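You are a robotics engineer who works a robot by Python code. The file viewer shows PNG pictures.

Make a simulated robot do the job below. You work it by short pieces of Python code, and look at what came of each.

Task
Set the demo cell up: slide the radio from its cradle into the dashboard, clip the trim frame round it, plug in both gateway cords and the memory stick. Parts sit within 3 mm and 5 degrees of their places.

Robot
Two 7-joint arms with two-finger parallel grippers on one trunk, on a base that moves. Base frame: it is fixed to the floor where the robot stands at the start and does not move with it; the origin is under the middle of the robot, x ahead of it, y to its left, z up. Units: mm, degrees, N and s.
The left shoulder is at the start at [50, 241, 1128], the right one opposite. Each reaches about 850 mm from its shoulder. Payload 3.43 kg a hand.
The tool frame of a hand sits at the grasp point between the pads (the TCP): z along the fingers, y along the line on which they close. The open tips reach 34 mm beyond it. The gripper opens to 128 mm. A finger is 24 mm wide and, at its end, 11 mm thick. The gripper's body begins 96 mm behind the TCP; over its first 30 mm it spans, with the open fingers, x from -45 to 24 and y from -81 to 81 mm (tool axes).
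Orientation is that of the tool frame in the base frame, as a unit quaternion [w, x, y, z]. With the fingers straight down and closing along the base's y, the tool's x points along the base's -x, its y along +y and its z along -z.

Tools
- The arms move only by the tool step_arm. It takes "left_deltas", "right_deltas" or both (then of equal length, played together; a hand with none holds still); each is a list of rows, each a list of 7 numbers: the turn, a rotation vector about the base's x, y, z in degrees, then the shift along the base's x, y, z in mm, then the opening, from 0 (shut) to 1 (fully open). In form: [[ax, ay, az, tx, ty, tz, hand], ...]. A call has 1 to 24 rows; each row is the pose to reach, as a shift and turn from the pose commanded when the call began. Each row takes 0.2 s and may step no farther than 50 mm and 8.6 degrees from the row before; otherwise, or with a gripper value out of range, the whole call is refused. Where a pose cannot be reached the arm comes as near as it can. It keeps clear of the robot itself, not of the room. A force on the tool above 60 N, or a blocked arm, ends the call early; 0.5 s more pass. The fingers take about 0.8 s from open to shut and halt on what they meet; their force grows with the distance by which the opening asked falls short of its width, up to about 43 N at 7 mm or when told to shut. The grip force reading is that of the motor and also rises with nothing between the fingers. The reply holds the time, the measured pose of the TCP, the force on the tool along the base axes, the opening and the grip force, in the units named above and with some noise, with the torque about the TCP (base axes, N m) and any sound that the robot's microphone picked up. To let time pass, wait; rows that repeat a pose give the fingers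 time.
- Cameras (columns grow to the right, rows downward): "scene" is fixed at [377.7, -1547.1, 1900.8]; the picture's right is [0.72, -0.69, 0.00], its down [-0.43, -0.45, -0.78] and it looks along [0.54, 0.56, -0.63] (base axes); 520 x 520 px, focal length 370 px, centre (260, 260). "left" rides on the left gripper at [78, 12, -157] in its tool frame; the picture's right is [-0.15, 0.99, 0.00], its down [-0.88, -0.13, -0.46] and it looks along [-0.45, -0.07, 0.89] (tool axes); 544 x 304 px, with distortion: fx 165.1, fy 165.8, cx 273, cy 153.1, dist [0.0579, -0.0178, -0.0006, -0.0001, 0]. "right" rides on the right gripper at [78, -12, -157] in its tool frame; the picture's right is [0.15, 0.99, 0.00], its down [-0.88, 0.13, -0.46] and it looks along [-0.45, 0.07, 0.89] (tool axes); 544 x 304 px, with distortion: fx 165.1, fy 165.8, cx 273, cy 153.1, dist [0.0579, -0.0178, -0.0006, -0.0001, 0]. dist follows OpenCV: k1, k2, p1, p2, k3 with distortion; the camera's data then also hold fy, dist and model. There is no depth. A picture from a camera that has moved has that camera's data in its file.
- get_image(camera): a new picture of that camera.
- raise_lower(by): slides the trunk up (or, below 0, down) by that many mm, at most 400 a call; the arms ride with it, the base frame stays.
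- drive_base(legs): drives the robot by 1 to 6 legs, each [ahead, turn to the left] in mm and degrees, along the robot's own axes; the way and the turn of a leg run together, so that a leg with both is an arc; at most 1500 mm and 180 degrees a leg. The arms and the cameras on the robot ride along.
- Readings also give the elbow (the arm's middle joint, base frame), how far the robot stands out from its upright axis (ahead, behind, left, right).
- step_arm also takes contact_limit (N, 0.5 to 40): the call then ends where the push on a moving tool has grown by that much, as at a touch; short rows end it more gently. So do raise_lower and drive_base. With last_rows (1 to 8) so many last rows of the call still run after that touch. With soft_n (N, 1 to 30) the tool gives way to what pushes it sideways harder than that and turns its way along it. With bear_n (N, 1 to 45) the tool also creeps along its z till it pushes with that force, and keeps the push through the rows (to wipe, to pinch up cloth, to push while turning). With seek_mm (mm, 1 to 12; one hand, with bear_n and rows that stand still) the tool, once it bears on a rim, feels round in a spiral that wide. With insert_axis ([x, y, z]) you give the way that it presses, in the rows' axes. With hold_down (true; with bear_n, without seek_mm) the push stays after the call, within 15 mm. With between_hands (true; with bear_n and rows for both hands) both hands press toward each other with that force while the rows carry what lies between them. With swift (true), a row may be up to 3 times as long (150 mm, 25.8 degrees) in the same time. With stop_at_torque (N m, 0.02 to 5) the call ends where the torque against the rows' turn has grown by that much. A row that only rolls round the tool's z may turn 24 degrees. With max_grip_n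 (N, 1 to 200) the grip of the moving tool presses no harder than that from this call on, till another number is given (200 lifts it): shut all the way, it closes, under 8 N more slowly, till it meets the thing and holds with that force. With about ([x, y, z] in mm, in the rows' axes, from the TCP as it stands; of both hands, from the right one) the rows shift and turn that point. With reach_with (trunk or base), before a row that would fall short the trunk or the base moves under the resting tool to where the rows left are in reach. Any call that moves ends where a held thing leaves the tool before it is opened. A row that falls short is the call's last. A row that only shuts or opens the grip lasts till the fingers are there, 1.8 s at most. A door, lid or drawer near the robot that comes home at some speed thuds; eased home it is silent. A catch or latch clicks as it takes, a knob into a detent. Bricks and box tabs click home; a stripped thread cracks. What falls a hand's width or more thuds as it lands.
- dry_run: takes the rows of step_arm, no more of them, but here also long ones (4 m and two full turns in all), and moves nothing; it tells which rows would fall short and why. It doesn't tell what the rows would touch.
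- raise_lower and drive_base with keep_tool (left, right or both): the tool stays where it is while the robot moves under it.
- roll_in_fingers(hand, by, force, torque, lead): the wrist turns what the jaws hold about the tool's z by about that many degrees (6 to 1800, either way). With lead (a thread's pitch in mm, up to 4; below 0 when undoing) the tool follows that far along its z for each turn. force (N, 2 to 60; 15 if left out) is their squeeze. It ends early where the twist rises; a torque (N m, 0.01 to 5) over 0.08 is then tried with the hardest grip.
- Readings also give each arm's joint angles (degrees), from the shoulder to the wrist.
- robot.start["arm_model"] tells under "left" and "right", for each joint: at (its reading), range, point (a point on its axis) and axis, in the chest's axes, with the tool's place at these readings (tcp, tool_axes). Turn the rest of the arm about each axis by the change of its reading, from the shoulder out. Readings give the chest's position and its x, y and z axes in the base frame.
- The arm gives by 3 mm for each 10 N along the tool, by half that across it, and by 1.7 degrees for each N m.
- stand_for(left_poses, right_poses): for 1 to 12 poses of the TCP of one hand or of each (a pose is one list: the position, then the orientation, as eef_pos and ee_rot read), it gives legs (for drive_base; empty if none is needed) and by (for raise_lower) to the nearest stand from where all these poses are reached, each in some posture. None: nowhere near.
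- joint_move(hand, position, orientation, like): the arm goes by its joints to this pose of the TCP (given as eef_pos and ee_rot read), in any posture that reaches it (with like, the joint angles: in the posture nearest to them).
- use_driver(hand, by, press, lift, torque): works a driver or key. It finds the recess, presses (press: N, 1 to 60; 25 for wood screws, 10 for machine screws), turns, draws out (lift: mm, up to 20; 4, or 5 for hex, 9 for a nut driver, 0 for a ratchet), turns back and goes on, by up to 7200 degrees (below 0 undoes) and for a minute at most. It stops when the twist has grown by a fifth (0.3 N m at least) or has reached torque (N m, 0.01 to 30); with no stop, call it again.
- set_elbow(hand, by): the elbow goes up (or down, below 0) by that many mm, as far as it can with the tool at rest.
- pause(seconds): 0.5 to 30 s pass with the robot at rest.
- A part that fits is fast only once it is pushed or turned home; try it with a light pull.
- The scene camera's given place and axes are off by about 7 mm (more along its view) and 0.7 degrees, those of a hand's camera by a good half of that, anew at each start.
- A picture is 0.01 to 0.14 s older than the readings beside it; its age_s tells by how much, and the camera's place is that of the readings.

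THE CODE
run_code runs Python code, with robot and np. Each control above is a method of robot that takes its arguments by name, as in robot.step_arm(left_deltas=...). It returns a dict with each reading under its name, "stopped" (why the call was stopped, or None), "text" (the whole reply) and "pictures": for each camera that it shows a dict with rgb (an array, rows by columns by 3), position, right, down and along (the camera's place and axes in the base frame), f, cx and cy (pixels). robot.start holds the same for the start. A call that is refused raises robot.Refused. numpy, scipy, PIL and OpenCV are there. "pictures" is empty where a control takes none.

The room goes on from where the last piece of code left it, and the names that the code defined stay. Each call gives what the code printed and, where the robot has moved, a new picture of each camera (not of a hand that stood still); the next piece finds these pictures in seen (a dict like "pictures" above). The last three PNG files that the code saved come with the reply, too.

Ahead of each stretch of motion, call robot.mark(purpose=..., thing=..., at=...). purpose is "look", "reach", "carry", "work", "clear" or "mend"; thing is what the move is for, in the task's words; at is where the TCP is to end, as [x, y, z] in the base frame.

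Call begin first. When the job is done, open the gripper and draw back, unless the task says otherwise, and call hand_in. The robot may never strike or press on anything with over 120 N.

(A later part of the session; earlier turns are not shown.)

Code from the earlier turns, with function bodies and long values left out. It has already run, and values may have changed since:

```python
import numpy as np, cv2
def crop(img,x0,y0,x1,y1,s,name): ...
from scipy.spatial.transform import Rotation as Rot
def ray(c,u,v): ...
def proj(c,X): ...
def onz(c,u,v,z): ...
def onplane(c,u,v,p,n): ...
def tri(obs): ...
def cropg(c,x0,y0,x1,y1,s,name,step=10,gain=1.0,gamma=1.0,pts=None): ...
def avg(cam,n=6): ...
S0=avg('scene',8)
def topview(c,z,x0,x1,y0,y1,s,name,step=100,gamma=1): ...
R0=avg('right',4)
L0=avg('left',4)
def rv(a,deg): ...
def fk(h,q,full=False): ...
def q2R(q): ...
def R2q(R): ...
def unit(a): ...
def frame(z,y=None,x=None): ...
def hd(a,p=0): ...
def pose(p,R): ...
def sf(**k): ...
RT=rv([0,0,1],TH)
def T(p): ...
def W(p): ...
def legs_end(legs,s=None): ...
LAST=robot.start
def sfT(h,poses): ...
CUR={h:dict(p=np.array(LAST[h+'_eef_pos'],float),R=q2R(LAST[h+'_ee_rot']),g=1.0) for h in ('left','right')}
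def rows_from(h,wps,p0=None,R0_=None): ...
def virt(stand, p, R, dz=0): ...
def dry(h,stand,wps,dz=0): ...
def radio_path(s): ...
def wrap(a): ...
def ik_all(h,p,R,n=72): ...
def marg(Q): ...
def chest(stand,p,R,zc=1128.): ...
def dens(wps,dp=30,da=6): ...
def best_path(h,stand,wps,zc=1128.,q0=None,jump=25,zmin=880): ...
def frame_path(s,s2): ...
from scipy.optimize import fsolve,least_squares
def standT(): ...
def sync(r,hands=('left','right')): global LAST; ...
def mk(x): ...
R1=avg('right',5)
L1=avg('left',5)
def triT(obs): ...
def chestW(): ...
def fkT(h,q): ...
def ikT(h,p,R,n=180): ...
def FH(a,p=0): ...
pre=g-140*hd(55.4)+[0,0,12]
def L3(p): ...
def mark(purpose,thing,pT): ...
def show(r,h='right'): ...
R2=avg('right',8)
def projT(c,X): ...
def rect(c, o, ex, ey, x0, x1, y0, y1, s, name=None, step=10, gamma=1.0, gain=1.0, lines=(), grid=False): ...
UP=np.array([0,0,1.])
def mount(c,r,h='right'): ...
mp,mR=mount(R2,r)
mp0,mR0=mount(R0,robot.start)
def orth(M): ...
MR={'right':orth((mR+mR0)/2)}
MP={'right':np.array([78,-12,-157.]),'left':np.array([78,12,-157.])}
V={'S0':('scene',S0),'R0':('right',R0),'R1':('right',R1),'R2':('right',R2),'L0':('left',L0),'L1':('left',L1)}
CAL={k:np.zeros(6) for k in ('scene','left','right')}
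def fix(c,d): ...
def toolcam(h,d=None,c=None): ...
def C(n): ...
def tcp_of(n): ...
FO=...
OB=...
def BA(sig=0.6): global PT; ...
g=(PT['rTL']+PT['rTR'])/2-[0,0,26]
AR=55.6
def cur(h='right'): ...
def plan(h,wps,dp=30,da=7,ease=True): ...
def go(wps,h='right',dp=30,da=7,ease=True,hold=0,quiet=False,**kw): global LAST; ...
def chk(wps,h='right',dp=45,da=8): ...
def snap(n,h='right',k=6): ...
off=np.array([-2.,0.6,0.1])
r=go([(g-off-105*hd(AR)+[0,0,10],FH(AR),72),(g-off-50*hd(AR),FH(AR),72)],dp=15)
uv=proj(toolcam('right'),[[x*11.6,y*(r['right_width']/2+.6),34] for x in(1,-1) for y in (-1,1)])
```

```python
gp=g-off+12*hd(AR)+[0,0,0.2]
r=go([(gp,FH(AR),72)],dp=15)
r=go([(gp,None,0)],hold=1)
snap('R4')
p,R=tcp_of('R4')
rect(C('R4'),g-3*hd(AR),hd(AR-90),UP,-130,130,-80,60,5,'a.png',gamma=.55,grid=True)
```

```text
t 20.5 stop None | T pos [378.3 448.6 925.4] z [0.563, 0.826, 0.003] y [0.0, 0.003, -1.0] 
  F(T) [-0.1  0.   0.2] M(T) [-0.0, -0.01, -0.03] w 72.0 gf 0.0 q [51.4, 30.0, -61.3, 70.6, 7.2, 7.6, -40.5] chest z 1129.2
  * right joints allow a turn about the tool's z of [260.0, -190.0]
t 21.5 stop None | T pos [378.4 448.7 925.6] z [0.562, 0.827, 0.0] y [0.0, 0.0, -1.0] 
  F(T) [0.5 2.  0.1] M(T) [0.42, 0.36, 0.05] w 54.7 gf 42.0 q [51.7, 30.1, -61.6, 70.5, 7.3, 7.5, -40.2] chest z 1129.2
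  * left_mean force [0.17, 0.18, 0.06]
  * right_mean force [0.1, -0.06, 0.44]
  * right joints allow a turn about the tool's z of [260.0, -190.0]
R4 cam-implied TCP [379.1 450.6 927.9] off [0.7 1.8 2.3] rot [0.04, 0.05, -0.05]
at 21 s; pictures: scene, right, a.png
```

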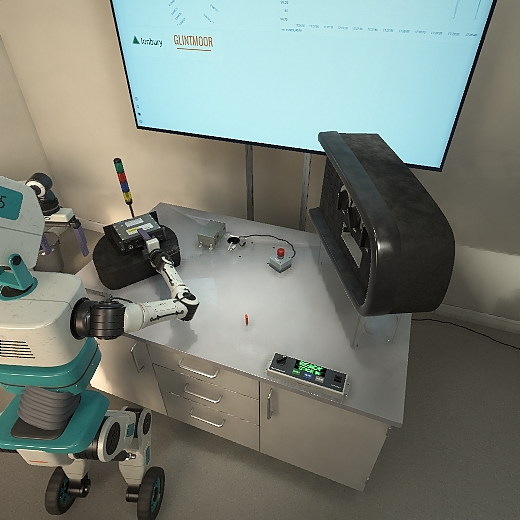

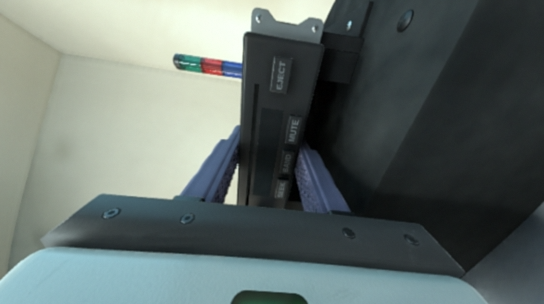

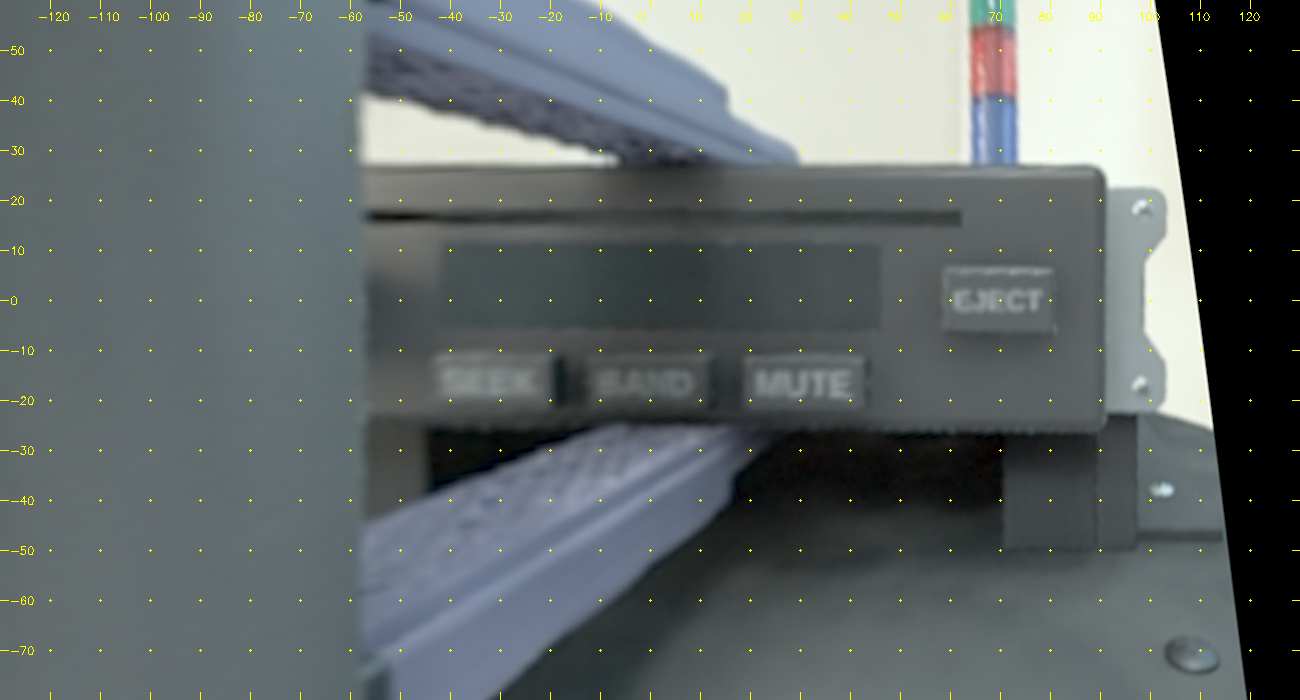

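```python
d0=np.array([360,-458,1135.])
chk([(gp-165*hd(AR)+[0,0,15],None),([330,150,1000],FH(15)),([300,-100,1040],FH(-35)),(d0-230*hd(-61),FH(-61)),(d0-30*hd(-61),FH(-61))])
mark('carry','radio',d0-60*hd(-61))
r=go([(gp-6*hd(AR)+[0,0,4],None),(gp-50*hd(AR)+[0,0,8],None)],dp=10,hold=1)
if not r['stopped'] and np.linalg.norm(r['right_contact_force'])<25:
    snap('R5')
    p,R=tcp_of('R5')
    rect(C('R5'),p-15*R[:,2],R[:,0],-R[:,1],-130,130,-80,60,5,'a.png',gamma=.55,grid=True)
```

```text
every row is in reach
t 23.1 stop None | T pos [353.2 407.8 930.1] z [0.564, 0.825, -0.023] y [-0.014, -0.018, -1.0] 
  F(T) [ -1.7   0.2 -11.4] M(T) [-0.56, 0.35, 0.05] w 54.8 gf 42.9 q [47.7, 39.6, -60.2, 83.1, 8.0, 4.1, -39.1] chest z 1127.5
  * right joints allow a turn about the tool's z of [270.0, -200.0]
R5 cam-implied TCP [352.7 407.9 929.3] off [-0.5  0.  -0.8] rot [-0.06, 0.05, 0.21]
at 23 s; pictures: scene, right, a.png
```

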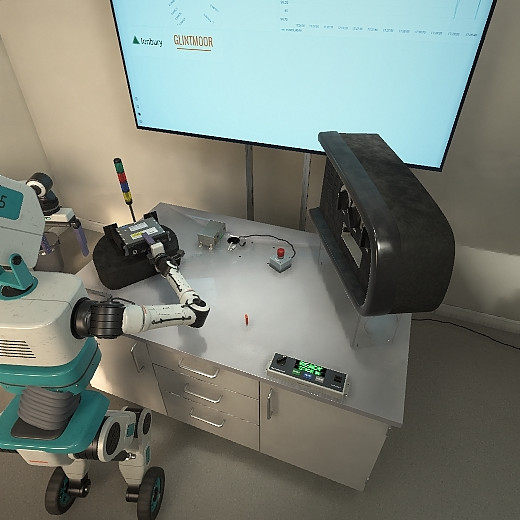

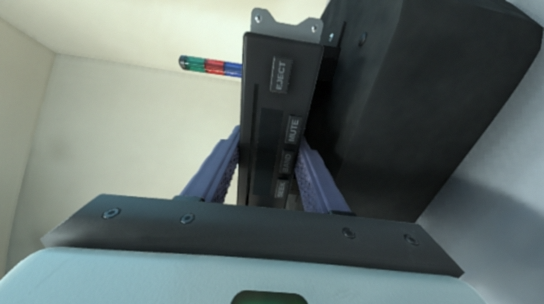

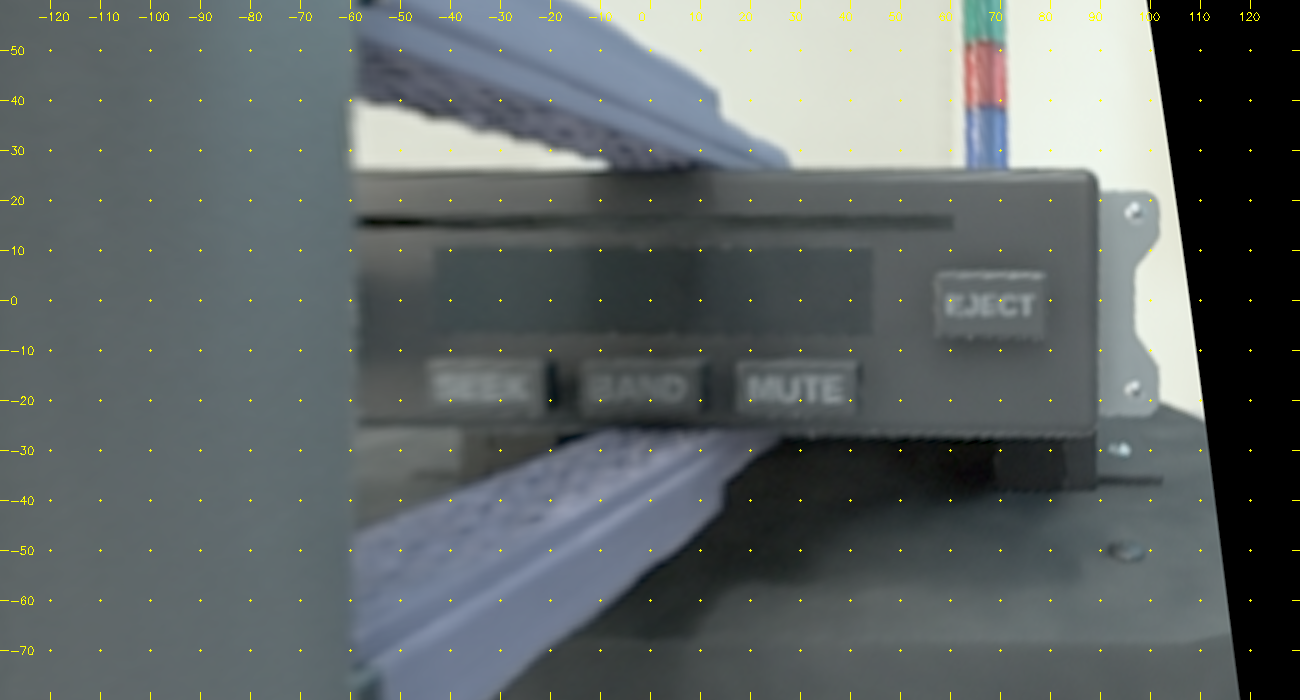

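```python
wp=[(gp-175*hd(AR)+[0,0,22],FH(AR,1.4)),([315,205,975],FH(30,1.4)),([330,60,1000],FH(0,1.4)),([300,-90,1015],FH(-32,1.4)),(d0-265*hd(-61)-[0,0,110],FH(-61,1.4))]
chk(wp)
r=go(wp,dp=35,da=7,hold=1)
snap('R6');snap('S6','scene')
rect(C('R6'),d0,hd(-151),UP,-330,170,-150,230,2.2,'a.png',gamma=.6,step=20)
print(T(r['right_elbow']))
```

```text
every row is in reach
t 28.5 stop None | T pos [ 232.8 -227.  1024. ] z [0.487, -0.873, 0.013] y [0.006, -0.011, -1.0] 
  F(T) [  0.3  -0.6 -11.1] M(T) [0.75, 0.44, 0.03] w 54.8 gf 42.6 q [5.7, 23.5, 28.6, 113.3, -48.1, -65.6, -42.0] chest z 1127.8
  * right joints allow a turn about the tool's z of [220.0, -180.0]
R6 cam-implied TCP [ 233.2 -226.6 1022.5] off [ 0.4  0.4 -1.5] rot [-0.06, -0.08, 0.07]
[-129.6   -2.8  851.1]
at 29 s; pictures: scene, right, a.png
```

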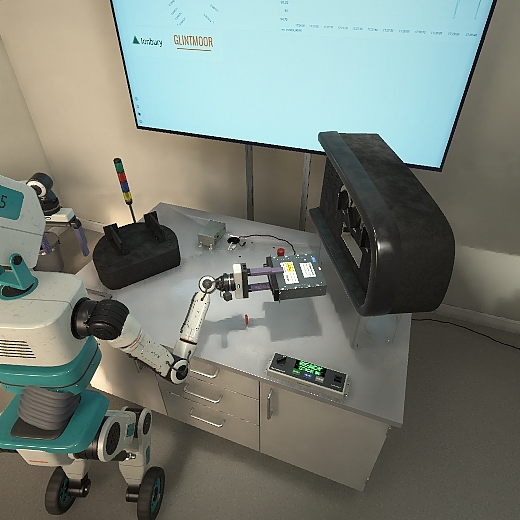

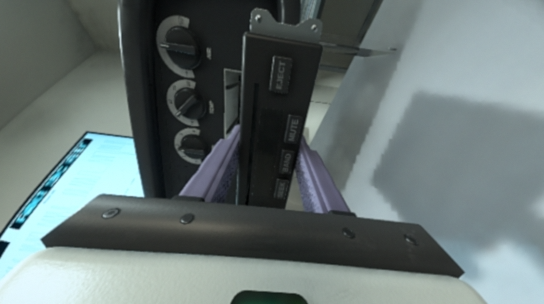

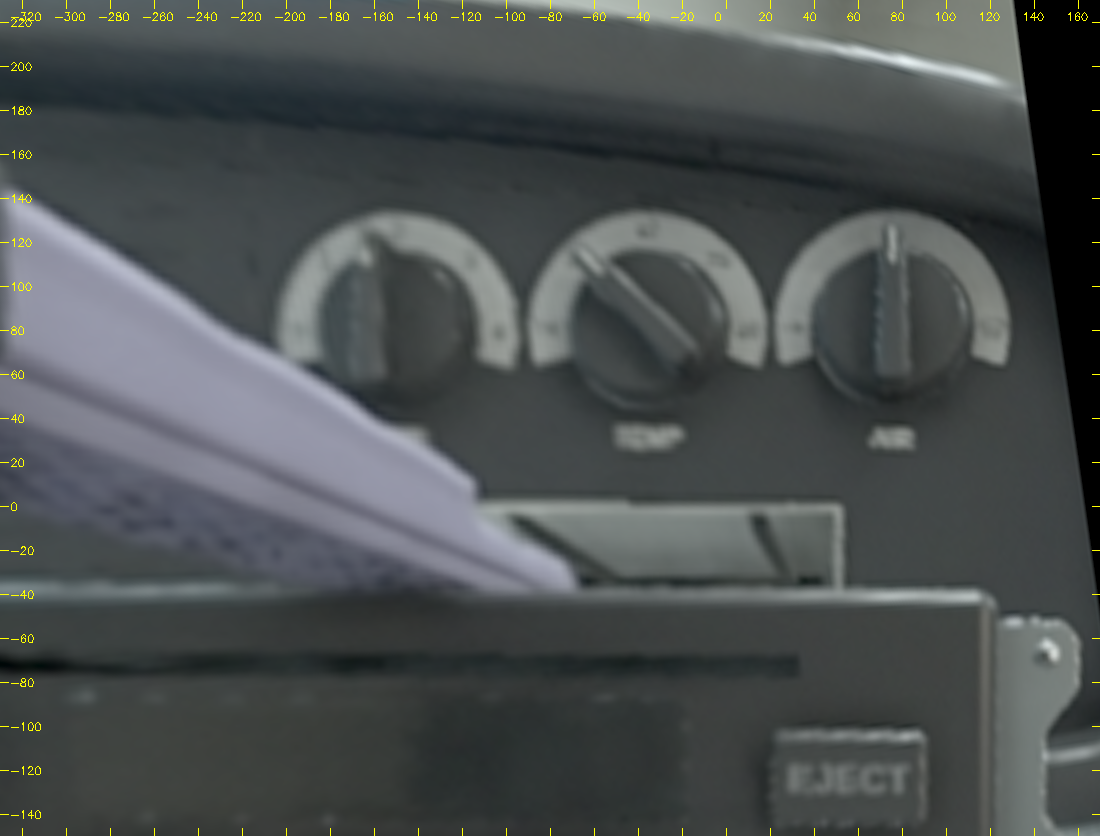

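```python
cropg(C('R6'),150,5,260,170,6,'a.png',gamma=.6,step=5)
cropg(C('S0'),330,200,380,275,13,'b.png',gamma=.6,step=5)
p,R=tcp_of('R6')
rect(C('S6'),p-26*R[:,1],R[:,0],R[:,2],-130,130,-130,190,3,'c.png',gamma=.6,grid=True)
```

```text
at 29 s; pictures: a.png, b.png, c.png
```

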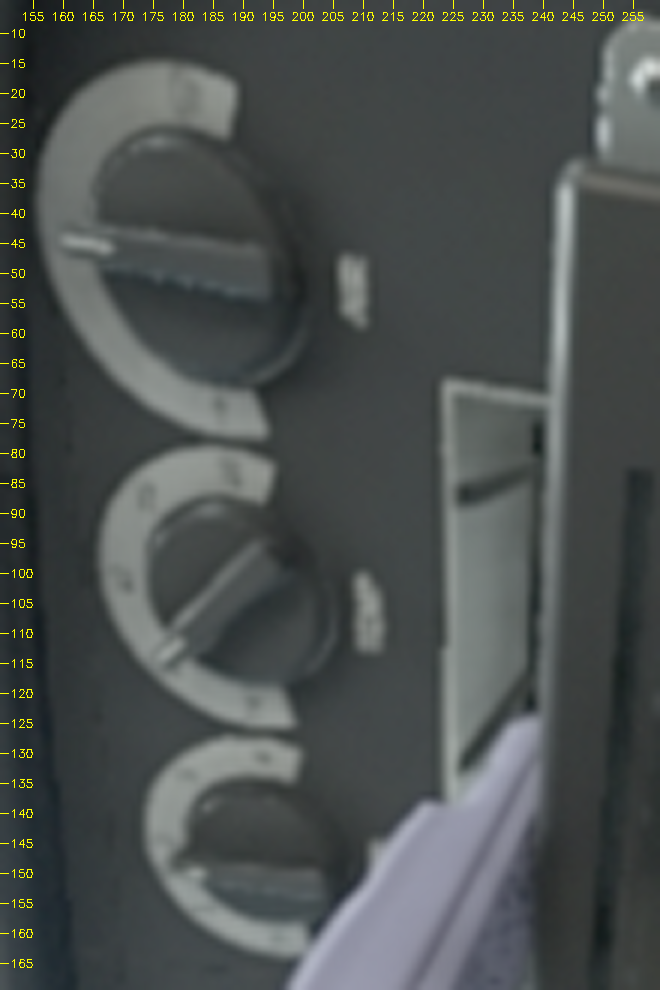

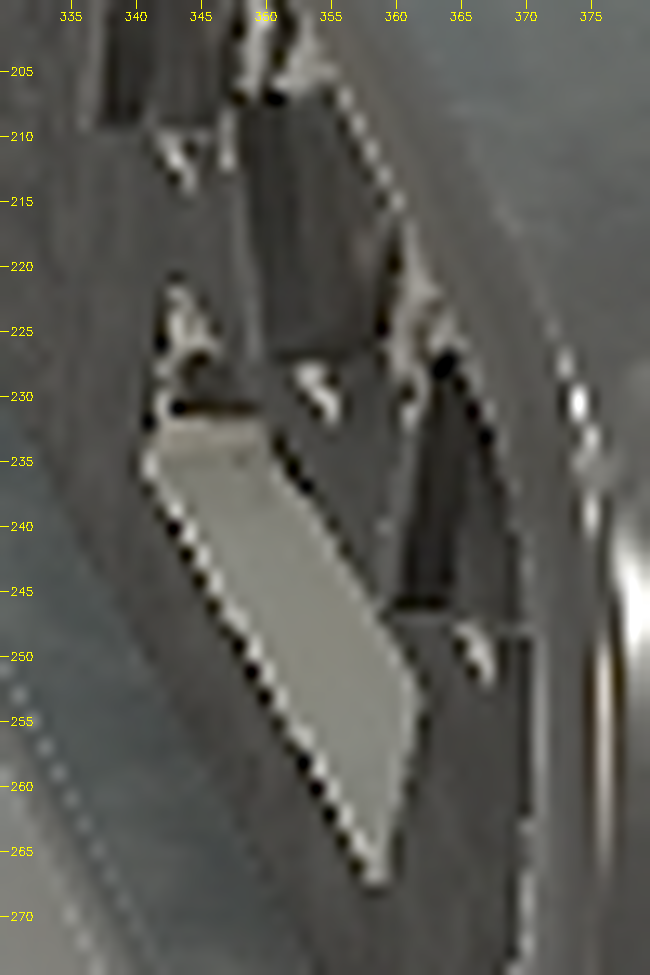

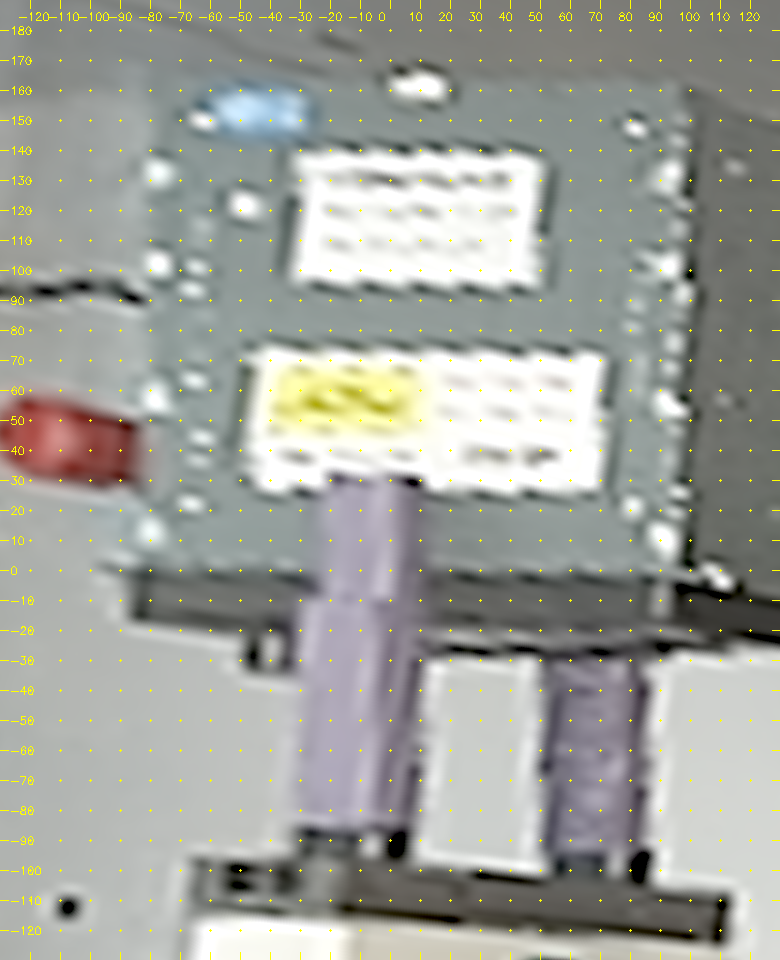

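```python
def addrect(view,o,ex,ey,d):
    for n,(x,y) in d.items():
        uv=projT(C(view),np.array(o)+x*np.array(ex)+y*np.array(ey))
        OB[n]=[a for a in OB.get(n,[]) if a[0]!=view]+[(view,float(uv[0]),float(uv[1]))]
addrect('R2',g,hd(AR-90),UP,dict(slL=(-64,16),slR=(60.8,15.8),e1=(98,19),e2=(97.8,-18.6),ps2=(103,-67.5),rTL=(-90,26),rTR=(89.5,26.3)))
addrect('R3',g,hd(AR-90),UP,dict(slL=(-62.8,17.3),slR=(62,17),e1=(99.3,19.3),e2=(99.3,-18),ps2=(107.5,-68.7),rTL=(-90,27.7),rTR=(91,27.7)))
addrect('R4',g-3*hd(AR),hd(AR-90),UP,dict(slR=(62.3,16.4),e1=(98.5,18.3),e2=(98.3,-17.2),ps2=(108.5,-70.7),rTR=(91,26.8)))
OB['AIR']=[('S0',366.2,249.7),('R6',208.3,53)]
OB['TEMP']=[('S0',354,229.5),('R6',211,106.5)]
OB['oTR']=[('S0',362.3,252.3),('R6',223,67.7)]
KP=[]  # known points (cabinet axes) seen in a view
p,R=tcp_of('R6')
for X,(x,y) in (((-89,-26,-15),(-85.5,-16)),((89,-26,-15),(92.5,-15))):
    KP.append(('S6',p+R@X,projT(C('S6'),p-26*R[:,1]+x*R[:,0]+y*R[:,2])))
FO+=[('right',72,1,-1,237.2,124.3),('right',72,-1,-1,236.7,143.1),('right',72,1,1,300.5,131.8),('right',72,-1,1,296.2,150)]
def BA(sig=0.5,verbose=None):
    names=[n for n in OB if len(OB[n])>1];X0=np.array([tri([(C(v),a,b) for v,a,b in OB[n]])[0] for n in names])
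    used={v for n in names for v,a,b in OB[n]}|{k[0] for k in KP}
    by={v:([i for i,n in enumerate(names) for o in OB[n] if o[0]==v],np.array([o[1:] for n in names for o in OB[n] if o[0]==v])) for v in used}
    def res(x):
        d={'scene':x[:6],'left':x[6:12],'right':x[12:18]};fg=x[18:21];X=x[21:].reshape(-1,3)
        cams={n:fix(V[n][1],d[V[n][0]]) for n in used};tc={h:toolcam(h,d[h]) for h in ('left','right')}
        o=[d['scene']/[6,6,15,.5,.5,.5],d['left']/[4,4,9,.4,.4,.4],d['right']/[4,4,9,.4,.4,.4],fg/[.5,.7,1.]]
        for h,w,sx,sy,u,v in FO: o.append((proj(tc[h],[sx*(12+fg[0]),sy*(w/2+fg[1]),34+fg[2]])-[u,v])/.3)
        for v,(ii,uv) in by.items():
            if len(ii): o.append(((proj(cams[v],X[ii])-uv)/sig).ravel())
        for v,Xk,uv in KP: o.append((projT(cams[v],Xk)-uv)/sig)
        return np.concatenate(o)
    s=least_squares(res,np.r_[CAL['scene'],CAL['left'],CAL['right'],0,0,0,X0.ravel()],loss='soft_l1',f_scale=2)
    CAL['scene'],CAL['left'],CAL['right']=s.x[:6],s.x[6:12],s.x[12:18]
    sd=np.sqrt(np.diag(np.linalg.pinv(s.jac.T@s.jac)))
    for i,k in enumerate(('scene','left','right')): print(k,np.round(CAL[k],2).tolist(),np.round(sd[6*i:6*i+6],2).tolist())
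    print('finger',s.x[18:21],'res',s.fun[21:21+2*len(FO)]*.3,'KP',[projT(C(v),X)-uv for v,X,uv in KP])
    global PT;PT={}
    for n,Xn in zip(names,s.x[21:].reshape(-1,3)):
        PT[n]=T(Xn)
        if verbose is None or n in verbose: print(n,T(Xn),[(v,np.round(proj(C(v),Xn)-[a,b],1).tolist()) for v,a,b in OB[n]])
BA()
def onzT(v,u,w,z): return T(onz(C(v),u,w,z))
zb=PT['oTR'][2]-60
a,b=onzT('S0',340.3,236,zb),onzT('S0',358.7,268.3,zb);print(a,b,np.linalg.norm(a-b),np.degrees(np.arctan2(*(b-a)[1::-1])))
a,b=onzT('S0',343.2,211.7,PT['AIR'][2]),onzT('S0',366.2,249.7,PT['AIR'][2]);print(a,b,np.linalg.norm(a-b),np.degrees(np.arctan2(*(b-a)[1::-1])))
AD=-61.;d1=PT['oTR']-93*hd(AD-90)-[0,0,30];print(d1)
rect(C('R6'),d1,hd(AD-90),UP,-130,130,-50,110,4.5,'a.png',gamma=.6,grid=True)
rect(C('S0'),d1,hd(AD-90),UP,-130,130,-50,110,4.5,'b.png',gamma=.6,grid=True)
```

```text
scene [1.22, -4.78, -6.14, -0.16, -0.03, 0.0] [4.65, 4.84, 5.65, 0.2, 0.19, 0.12]
left [0.52, 4.0, 3.71, 0.42, 0.0, 0.02] [0.63, 0.84, 1.23, 0.16, 0.15, 0.13]
right [5.86, 1.89, 13.05, 0.05, -0.07, 0.97] [0.44, 0.72, 1.22, 0.12, 0.11, 0.1]
finger [-0.5 -0.1 -1.2] res [-0.  -0.  -0.  -0.3 -0.2 -0.5 -0.3  0.2 -0.2 -0.1  0.1 -0.  -0.   0.3
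  0.  -0.1  0.1 -0.2 -0.  -0.   0.1  0.3  0.4  0.2] KP [array([-0. , -0.3]), array([-0.4, -0.3])]
corner [ -3.4 750.6 754.2] [('S0', [-0.6, -0.0]), ('R0', [0.1, 0.9]), ('L0', [-0.2, -0.4]), ('R1', [-0.3, -0.1]), ('L1', [-0.1, -0.1])]
f1 [ 47.6 712.4 765.6] [('S0', [-0.2, -0.0]), ('R0', [0.1, 0.4]), ('L0', [0.5, 0.2]), ('R1', [0.2, -0.3]), ('L1', [-0.4, -0.4])]
f2 [132.9 715.4 768.4] [('S0', [-0.2, -0.1]), ('R0', [-0.0, -0.3]), ('L0', [-0.1, 0.1]), ('R1', [-0.2, 0.2])]
f3 [145.9 486.7 766.1] [('S0', [0.5, -0.6]), ('R0', [-0.4, 0.0]), ('L0', [0.1, -0.1]), ('L1', [0.4, -0.4])]
f4 [ 54.9 482.9 767.6] [('S0', [0.2, 0.6]), ('R0', [-0.0, 0.4]), ('R1', [0.3, 0.1]), ('L1', [0.1, -0.0])]
pedc [439.7 324.6 753.2] [('S0', [-0.0, 0.8]), ('R1', [0.2, 0.2]), ('L1', [-0.2, 0.4])]
stick [ 199.7 -126.   814.5] [('S0', [0.0, -0.1]), ('R1', [0.0, -0.0])]
knob [304.4 462.8 926.5] [('S0', [0.9, -0.2]), ('R1', [0.3, 0.4]), ('R2', [0.2, 0.3])]
ps1 [220.8 535.1 862.6] [('S0', [-0.2, 0.3]), ('L1', [-0.1, 0.2])]
ps2 [444.2 366.3 865.6] [('S0', [-0.1, -0.4]), ('R2', [0.3, -2.4]), ('R3', [-0.4, 0.5]), ('R4', [0.2, 0.1])]
rTL [296.8 490.3 953.7] [('S0', [0.0, 0.2]), ('R2', [-0.5, -0.1]), ('R3', [0.3, 0.0])]
rTR [444.1 388.7 953.4] [('S0', [0.2, 0.1]), ('R2', [-0.4, -0.8]), ('R3', [0.5, 0.3]), ('R4', [-0.2, 0.1])]
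slL [318.8 479.2 943.6] [('R2', [-0.4, -0.2]), ('R3', [0.3, 0.1])]
slR [419.8 404.2 942.8] [('R2', [-0.3, -0.4]), ('R3', [0.4, 0.3]), ('R4', [-0.1, -0.0])]
e1 [456.5 390.5 945.6] [('R2', [-0.0, -0.6]), ('R3', [0.5, 0.5]), ('R4', [-0.3, -0.0])]
e2 [455.8 390.1 907.4] [('R2', [-0.1, -0.6]), ('R3', [0.1, 0.6]), ('R4', [-0.0, -0.1])]
AIR [ 304.2 -515.8 1174.1] [('S0', [-0.0, -0.1]), ('R6', [0.1, -0.0])]
TEMP [ 405.6 -459.4 1174.4] [('S0', [0.0, 0.1]), ('R6', [-0.1, 0.0])]
oTR [ 326.3 -505.5 1143.4] [('S0', [0.1, 0.2]), ('R6', [-0.1, 0.1])]
[ 482.2 -408.5 1083.4] [ 313.8 -505.2 1083.4] 194.18446342954576 -150.1080092059347
[ 510.7 -401.3 1174.1] [ 303.7 -516.  1174.1] 236.6226011021333 -151.02000823178793
[ 407.6 -460.4 1113.4]
at 29 s; pictures: a.png, b.png
```

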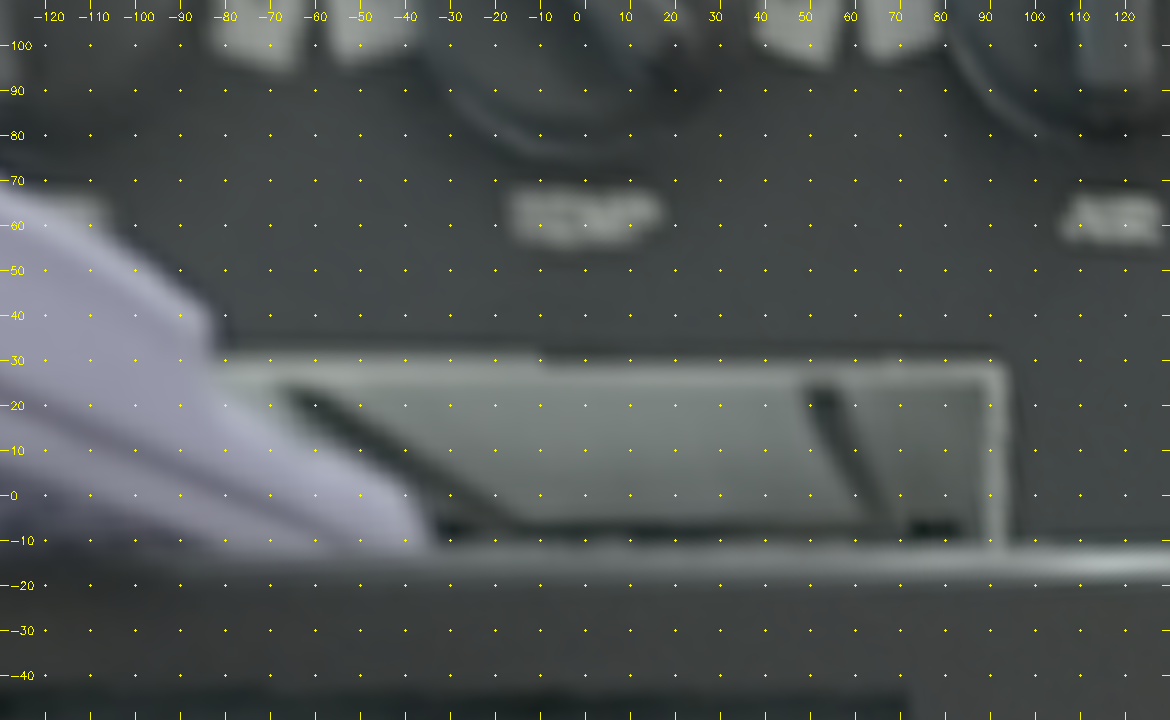

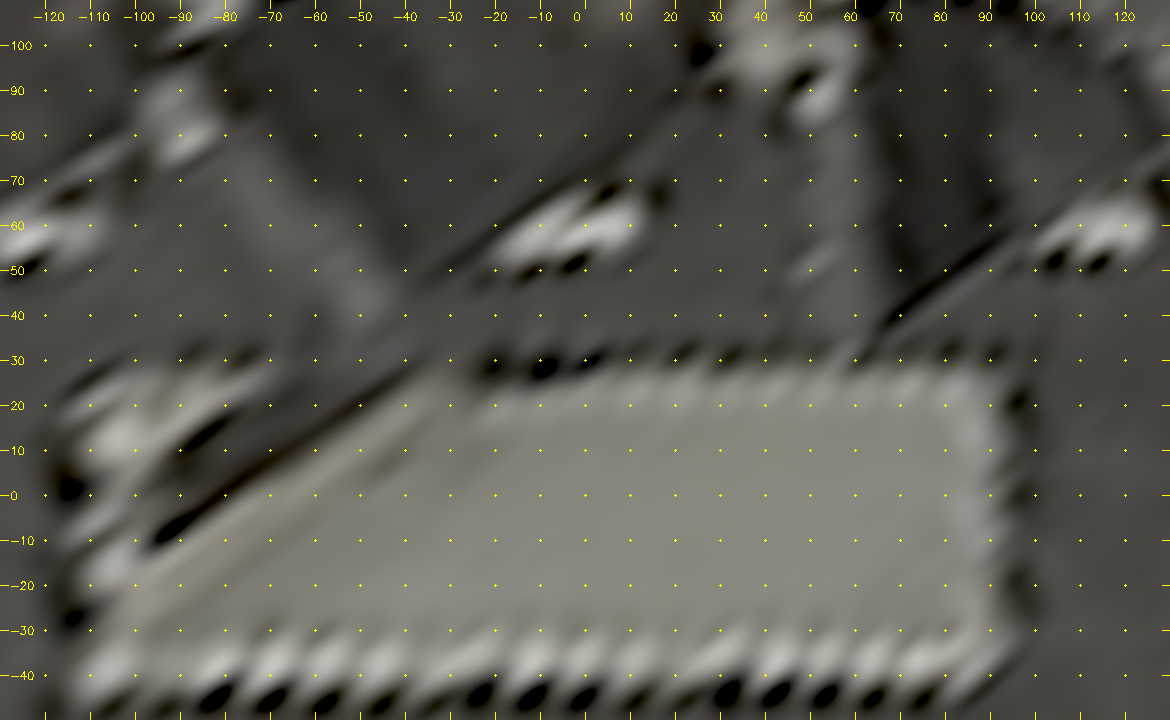

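```python
from scipy.ndimage import map_coordinates,gaussian_filter1d
def samp(c,Pts,ch=None):
    uv=np.atleast_2d(projT(c,Pts));im=c['f32'].mean(2) if ch is None else c['f32']@np.array(ch,float)
    return map_coordinates(im,[uv[:,1],uv[:,0]],order=1)
def edge(c,o,ea,eb,avals,b0,b1,sign,mode='edge'):
    bs=np.arange(b0,b1,.2);out=[]
    for a in avals:
        s=samp(c,np.array(o)+a*np.array(ea)+bs[:,None]*np.array(eb))
        d=sign*(np.gradient(s) if mode=='edge' else s-np.median(s));d=np.clip(d-.4*d.max(),0,None)
        out.append((bs*d).sum()/d.sum())
    out=np.array(out);k=np.polyfit(avals,out,1)
    return 'slope deg %.2f at0 %.1f mean %.1f rms %.2f'%(np.degrees(k[0]),k[1],out.mean(),np.std(out-np.polyval(k,avals)))
p,R=tcp_of('R6');o=p-27*R[:,1];ex,ez=R[:,0],R[:,2];c=C('S6')
print('in hand');print(edge(c,o,ez,ex,np.arange(15,155,2.),88,108,-1));print(edge(c,o,ex,ez,np.r_[np.arange(-75,-30,2.),np.arange(16,85,2.)],-10,8,1))
print(edge(c,o,ex,ez,np.arange(-40,58,2.),66,84,-1));print(edge(c,o,ex,ez,np.arange(-28,40,2.),134,150,-1))
c=C('S0');o=g+[0,0,27];ex,ez=hd(AR-90),hd(AR)
print('cradle');print(edge(c,o,ez,ex,np.arange(25,155,2.),-102,-82,1));print(edge(c,o,ez,ex,np.arange(25,155,2.),82,97,-1));print(edge(c,o,ex,ez,np.arange(-80,80,2.),2,20,1));print(edge(c,o,ex,ez,np.arange(-80,80,2.),156,180,1))
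c=C('S0');ex,ez=hd(AD-90),hd(AD)
print('dash');print(edge(c,d1-[0,0,29],ex,ez,np.arange(-85,85,2.),-12,6,1));print(edge(c,d1+[0,0,29],ex,ez,np.arange(-20,85,2.),-8,8,-1))
c=C('R6')
print('lip top',edge(c,d1,ex,UP,np.arange(-70,85,2.),26,38,-1));print('lip right',edge(c,d1,UP,ex,np.arange(-4,22,1.),84,100,1,'line'),edge(c,d1,UP,ex,np.arange(-4,22,1.),88,102,-1))
for x in (30,70,80): print(x,samp(c,d1+x*ex+np.arange(18,36,1.)[:,None]*UP).round())
print(samp(c,d1+10*UP+np.arange(82,100,1.)[:,None]*ex).round())
rect(C('S6'),p-27*R[:,1],R[:,0],R[:,2],-130,130,-40,190,4,'a.png',gamma=.6,grid=True)
rect(C('S0'),[d1[0],d1[1],1030],ex,ez,-500,300,-120,60,1.5,'b.png',gamma=.6,grid=True,step=20)
rect(C('R6'),d1,ex,UP,-200,200,-30,190,3,'c.png',gamma=.6,grid=True)
```

```text
in hand
slope deg 0.82 at0 95.3 mean 96.5 rms 1.42
slope deg -0.65 at0 0.4 mean 0.3 rms 0.74
slope deg -0.92 at0 73.3 mean 73.2 rms 0.78
slope deg -0.46 at0 139.8 mean 139.7 rms 0.80
cradle
slope deg 0.90 at0 -90.5 mean -89.1 rms 0.74
slope deg 0.87 at0 87.6 mean 89.0 rms 0.78
slope deg -1.19 at0 7.4 mean 7.4 rms 0.82
slope deg -1.31 at0 165.1 mean 165.2 rms 4.07
dash
slope deg 0.41 at0 -7.1 mean -7.1 rms 0.87
slope deg 1.54 at0 -2.3 mean -1.4 rms 1.08
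lip top slope deg -0.65 at0 29.7 mean 29.6 rms 0.64
lip right slope deg 0.43 at0 91.0 mean 91.1 rms 0.15 slope deg 0.37 at0 93.6 mean 93.6 rms 0.18
30 [77. 78. 78. 79. 82. 85. 89. 94. 97. 86. 75. 62. 47. 34. 31. 28. 28. 29.]
70 [55. 55. 55. 56. 59. 61. 68. 76. 81. 83. 82. 67. 52. 41. 32. 27. 28. 28.]
80 [52. 52. 52. 52. 53. 55. 62. 69. 74. 78. 76. 61. 46. 37. 28. 26. 27. 28.]
[49. 48. 48. 47. 49. 50. 58. 67. 74. 79. 73. 60. 47. 35. 29. 27. 27. 28.]
at 29 s; pictures: a.png, b.png, c.png
```

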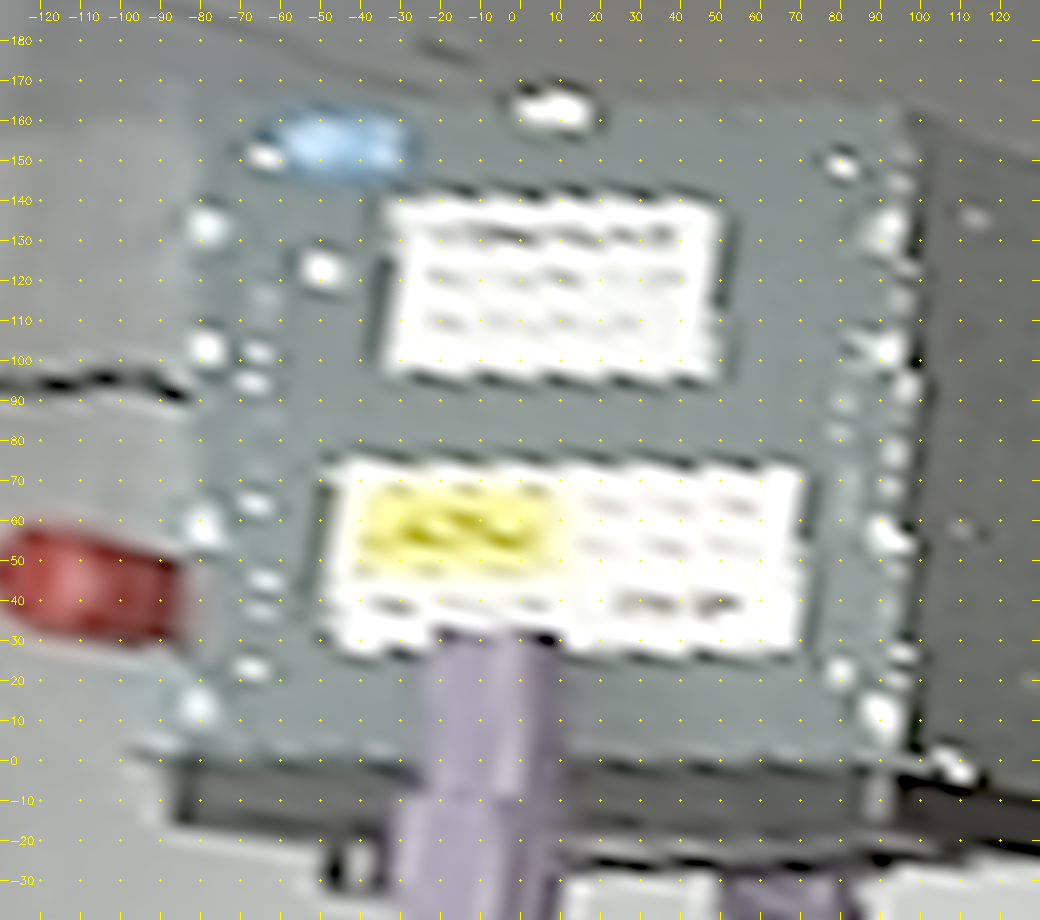

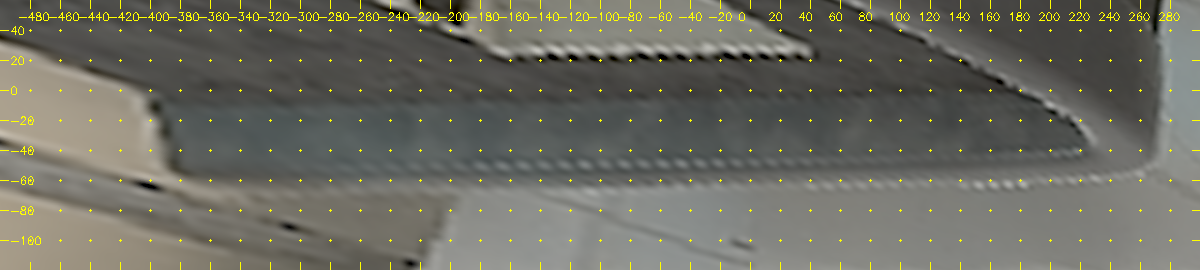

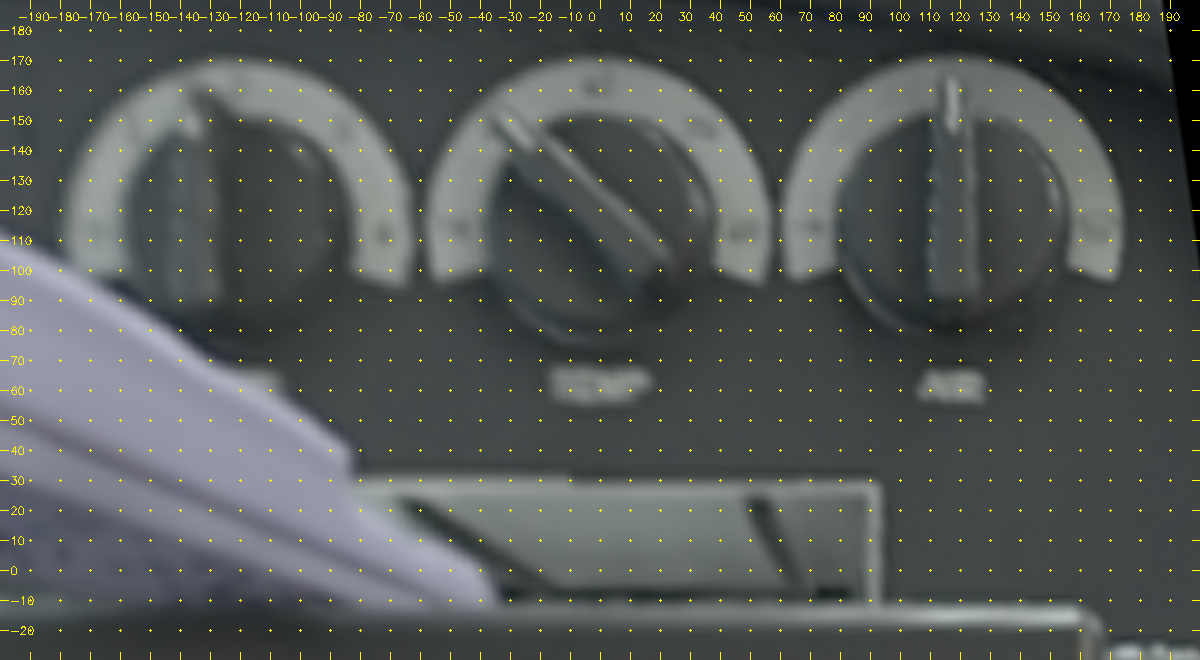

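```python
AD=-60.;ex,ez=hd(AD-90),hd(AD);d1=np.array([406.8,-459.1,1112.8])
wp=[(d1-255*ez-[0,0,20],FH(AD+.9,.8)),(d1-225*ez+[0,0,1.5],None),(d1-188*ez+[0,0,1.5],None)]
chk(wp+[(d1-40*ez,None)])
r=go(wp,dp=22,hold=2)
snap('R7');snap('S7','scene')
p,R=tcp_of('R7')
print('rear rel',[(p+R@[2.7,0,163]-d1)@e for e in (ex,UP,ez)],np.round(np.degrees([R[2,0],R[2,2]]),2))
rect(C('R6'),d1,ex,UP,-200,200,-30,190,3,'a.png',gamma=.6,grid=True)
rect(C('R7'),d1,ex,UP,-200,200,-30,190,3,'b.png',gamma=.6,grid=True)
rect(C('S7'),d1+25*UP,ex,ez,-130,130,-210,40,4,'c.png',gamma=.6,grid=True)
```

```text
every row is in reach
t 31.8 stop None | T pos [ 313.8 -296.5 1115.2] z [0.516, -0.856, 0.013] y [0.008, -0.011, -1.0] 
  F(T) [ -0.6  -0.1 -11. ] M(T) [0.73, 0.45, 0.01] w 54.8 gf 43.2 q [26.5, 38.4, 26.2, 92.6, -36.7, -61.1, -49.8] chest z 1127.8
  * left_mean force [0.26, -0.02, 0.11]
  * right_mean force [0.22, -0.09, -11.71]
  * right joints allow a turn about the tool's z of [360.0, -170.0]
R7 cam-implied TCP [ 314.3 -295.8 1114.6] off [ 0.5  0.7 -0.6] rot [0.06, -0.0, -0.03]
rear rel [np.float64(-1.868533117253064), np.float64(3.7667697042909367), np.float64(-24.6943968330427)] [-0.1  0.7]
at 32 s; pictures: scene, right, a.png, b.png, c.png
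```

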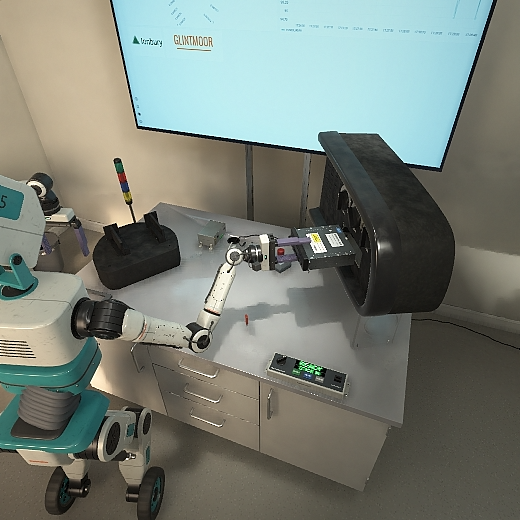

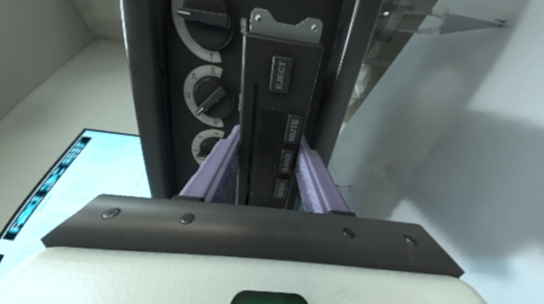

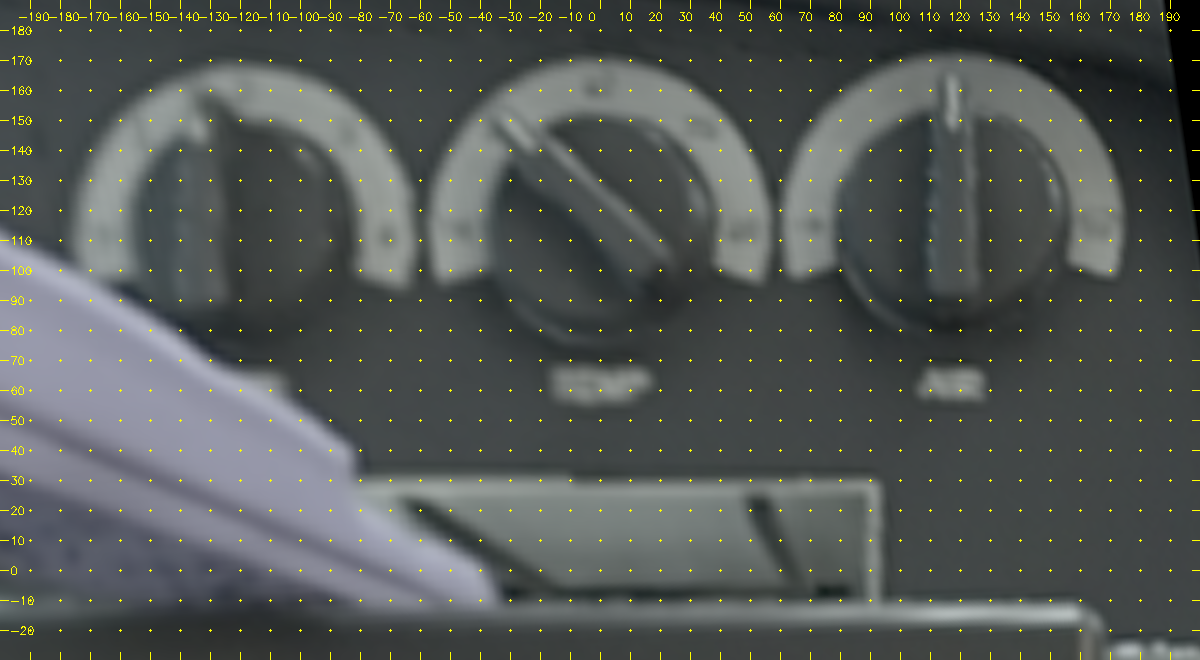

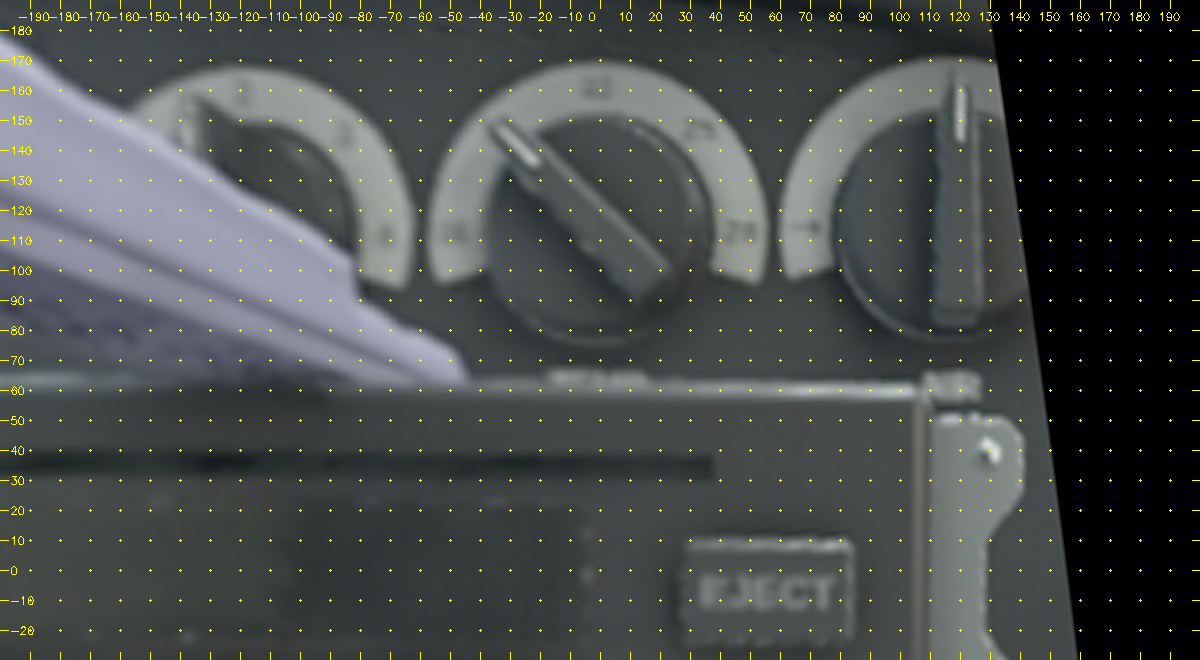

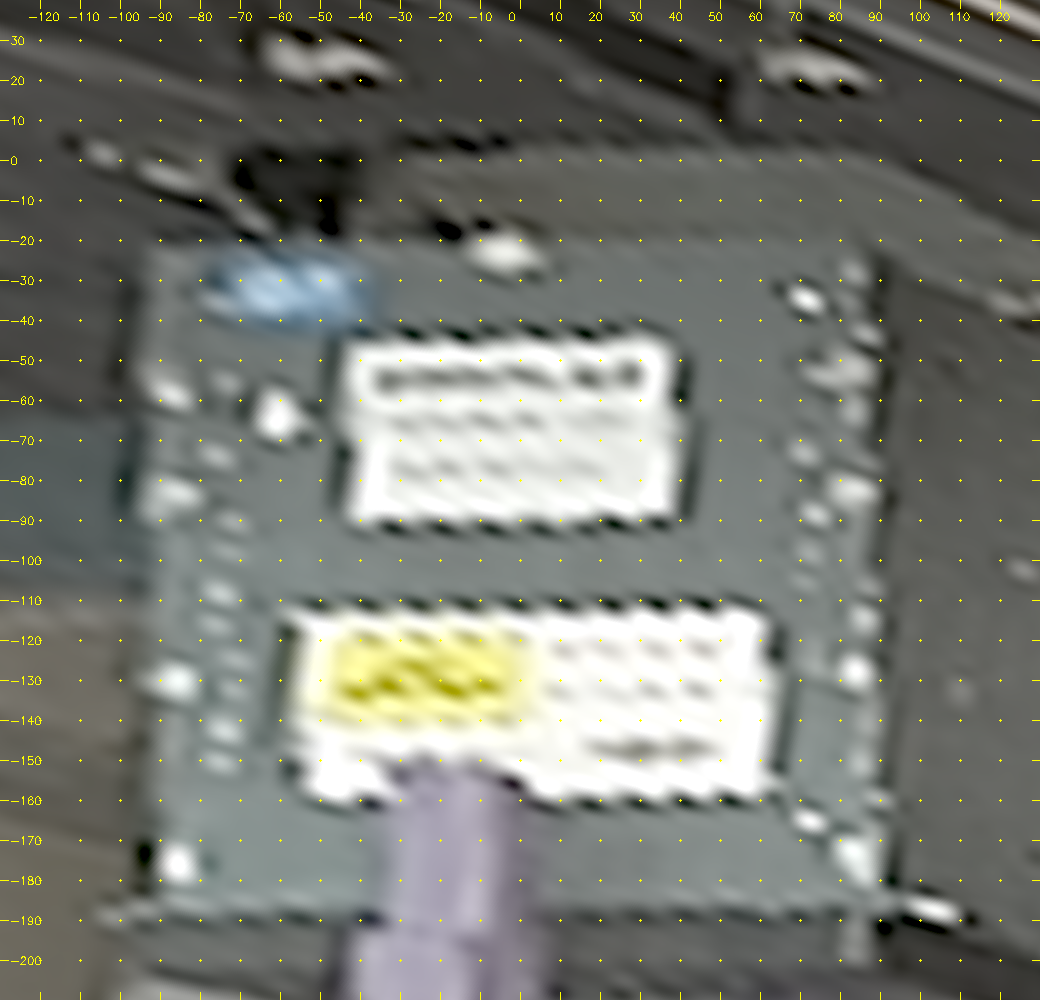

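```python
def rel(r=None,h='right'):
    r=LAST if r is None else r
    p=T(r[h+'_eef_pos']);R=RT.T@q2R(r[h+'_ee_rot']);B=np.stack([ex,UP,ez],1)
    F=np.array(r.get(h+'_mean force',r[h+'_contact_force']))@RT
    print('  rel(x,up,in)',(p-d1)@B,'yaw,pitch,roll',np.round(np.degrees([-R[:,2]@ex,R[2,2],R[2,0]]),2).tolist(),'F',F@B,'M',np.round(np.array(r[h+'_wrist_torque'])@RT@B,2).tolist())
def D(x,y,z): return d1+x*ex+y*UP+z*ez
rel()
mark('work','radio',D(0,0,-42))
r=go([(D(.6,-1,-174),FH(AD+.7,.1))],dp=8,quiet=True);rel()
r=go([(D(.6,-1,-145),None)],dp=3,ease=False,contact_limit=8);rel()
```

```text
rel(x,up,in) [  -0.8    2.4 -187.3] yaw,pitch,roll [1.08, 0.76, -0.05] F [ -0.1 -11.7   0.2] M [-0.85, 0.01, -0.03]
  rel(x,up,in) [  -1.    -0.3 -173.5] yaw,pitch,roll [0.68, 0.03, 0.11] F [ -0.1 -11.4   0.4] M [-0.87, -0.02, -0.02]
t 35.4 stop None | T pos [ 336.1 -333.1 1110. ] z [0.521, -0.853, 0.003] y [-0.001, -0.004, -1.0] 
  F(T) [  1.6   1.9 -11.6] M(T) [0.73, 0.45, 0.36] w 54.8 gf 42.8 q [30.3, 41.9, 25.7, 82.2, -35.3, -55.0, -48.1] chest z 1127.8
  * right joints allow a turn about the tool's z of [360.0, -170.0]
  rel(x,up,in) [  -1.7   -2.8 -144.5] yaw,pitch,roll [1.41, 0.17, 0.19] F [ -2.3 -11.6  -0.9] M [-0.86, 0.36, -0.02]
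at 35 s; pictures: scene, right
```

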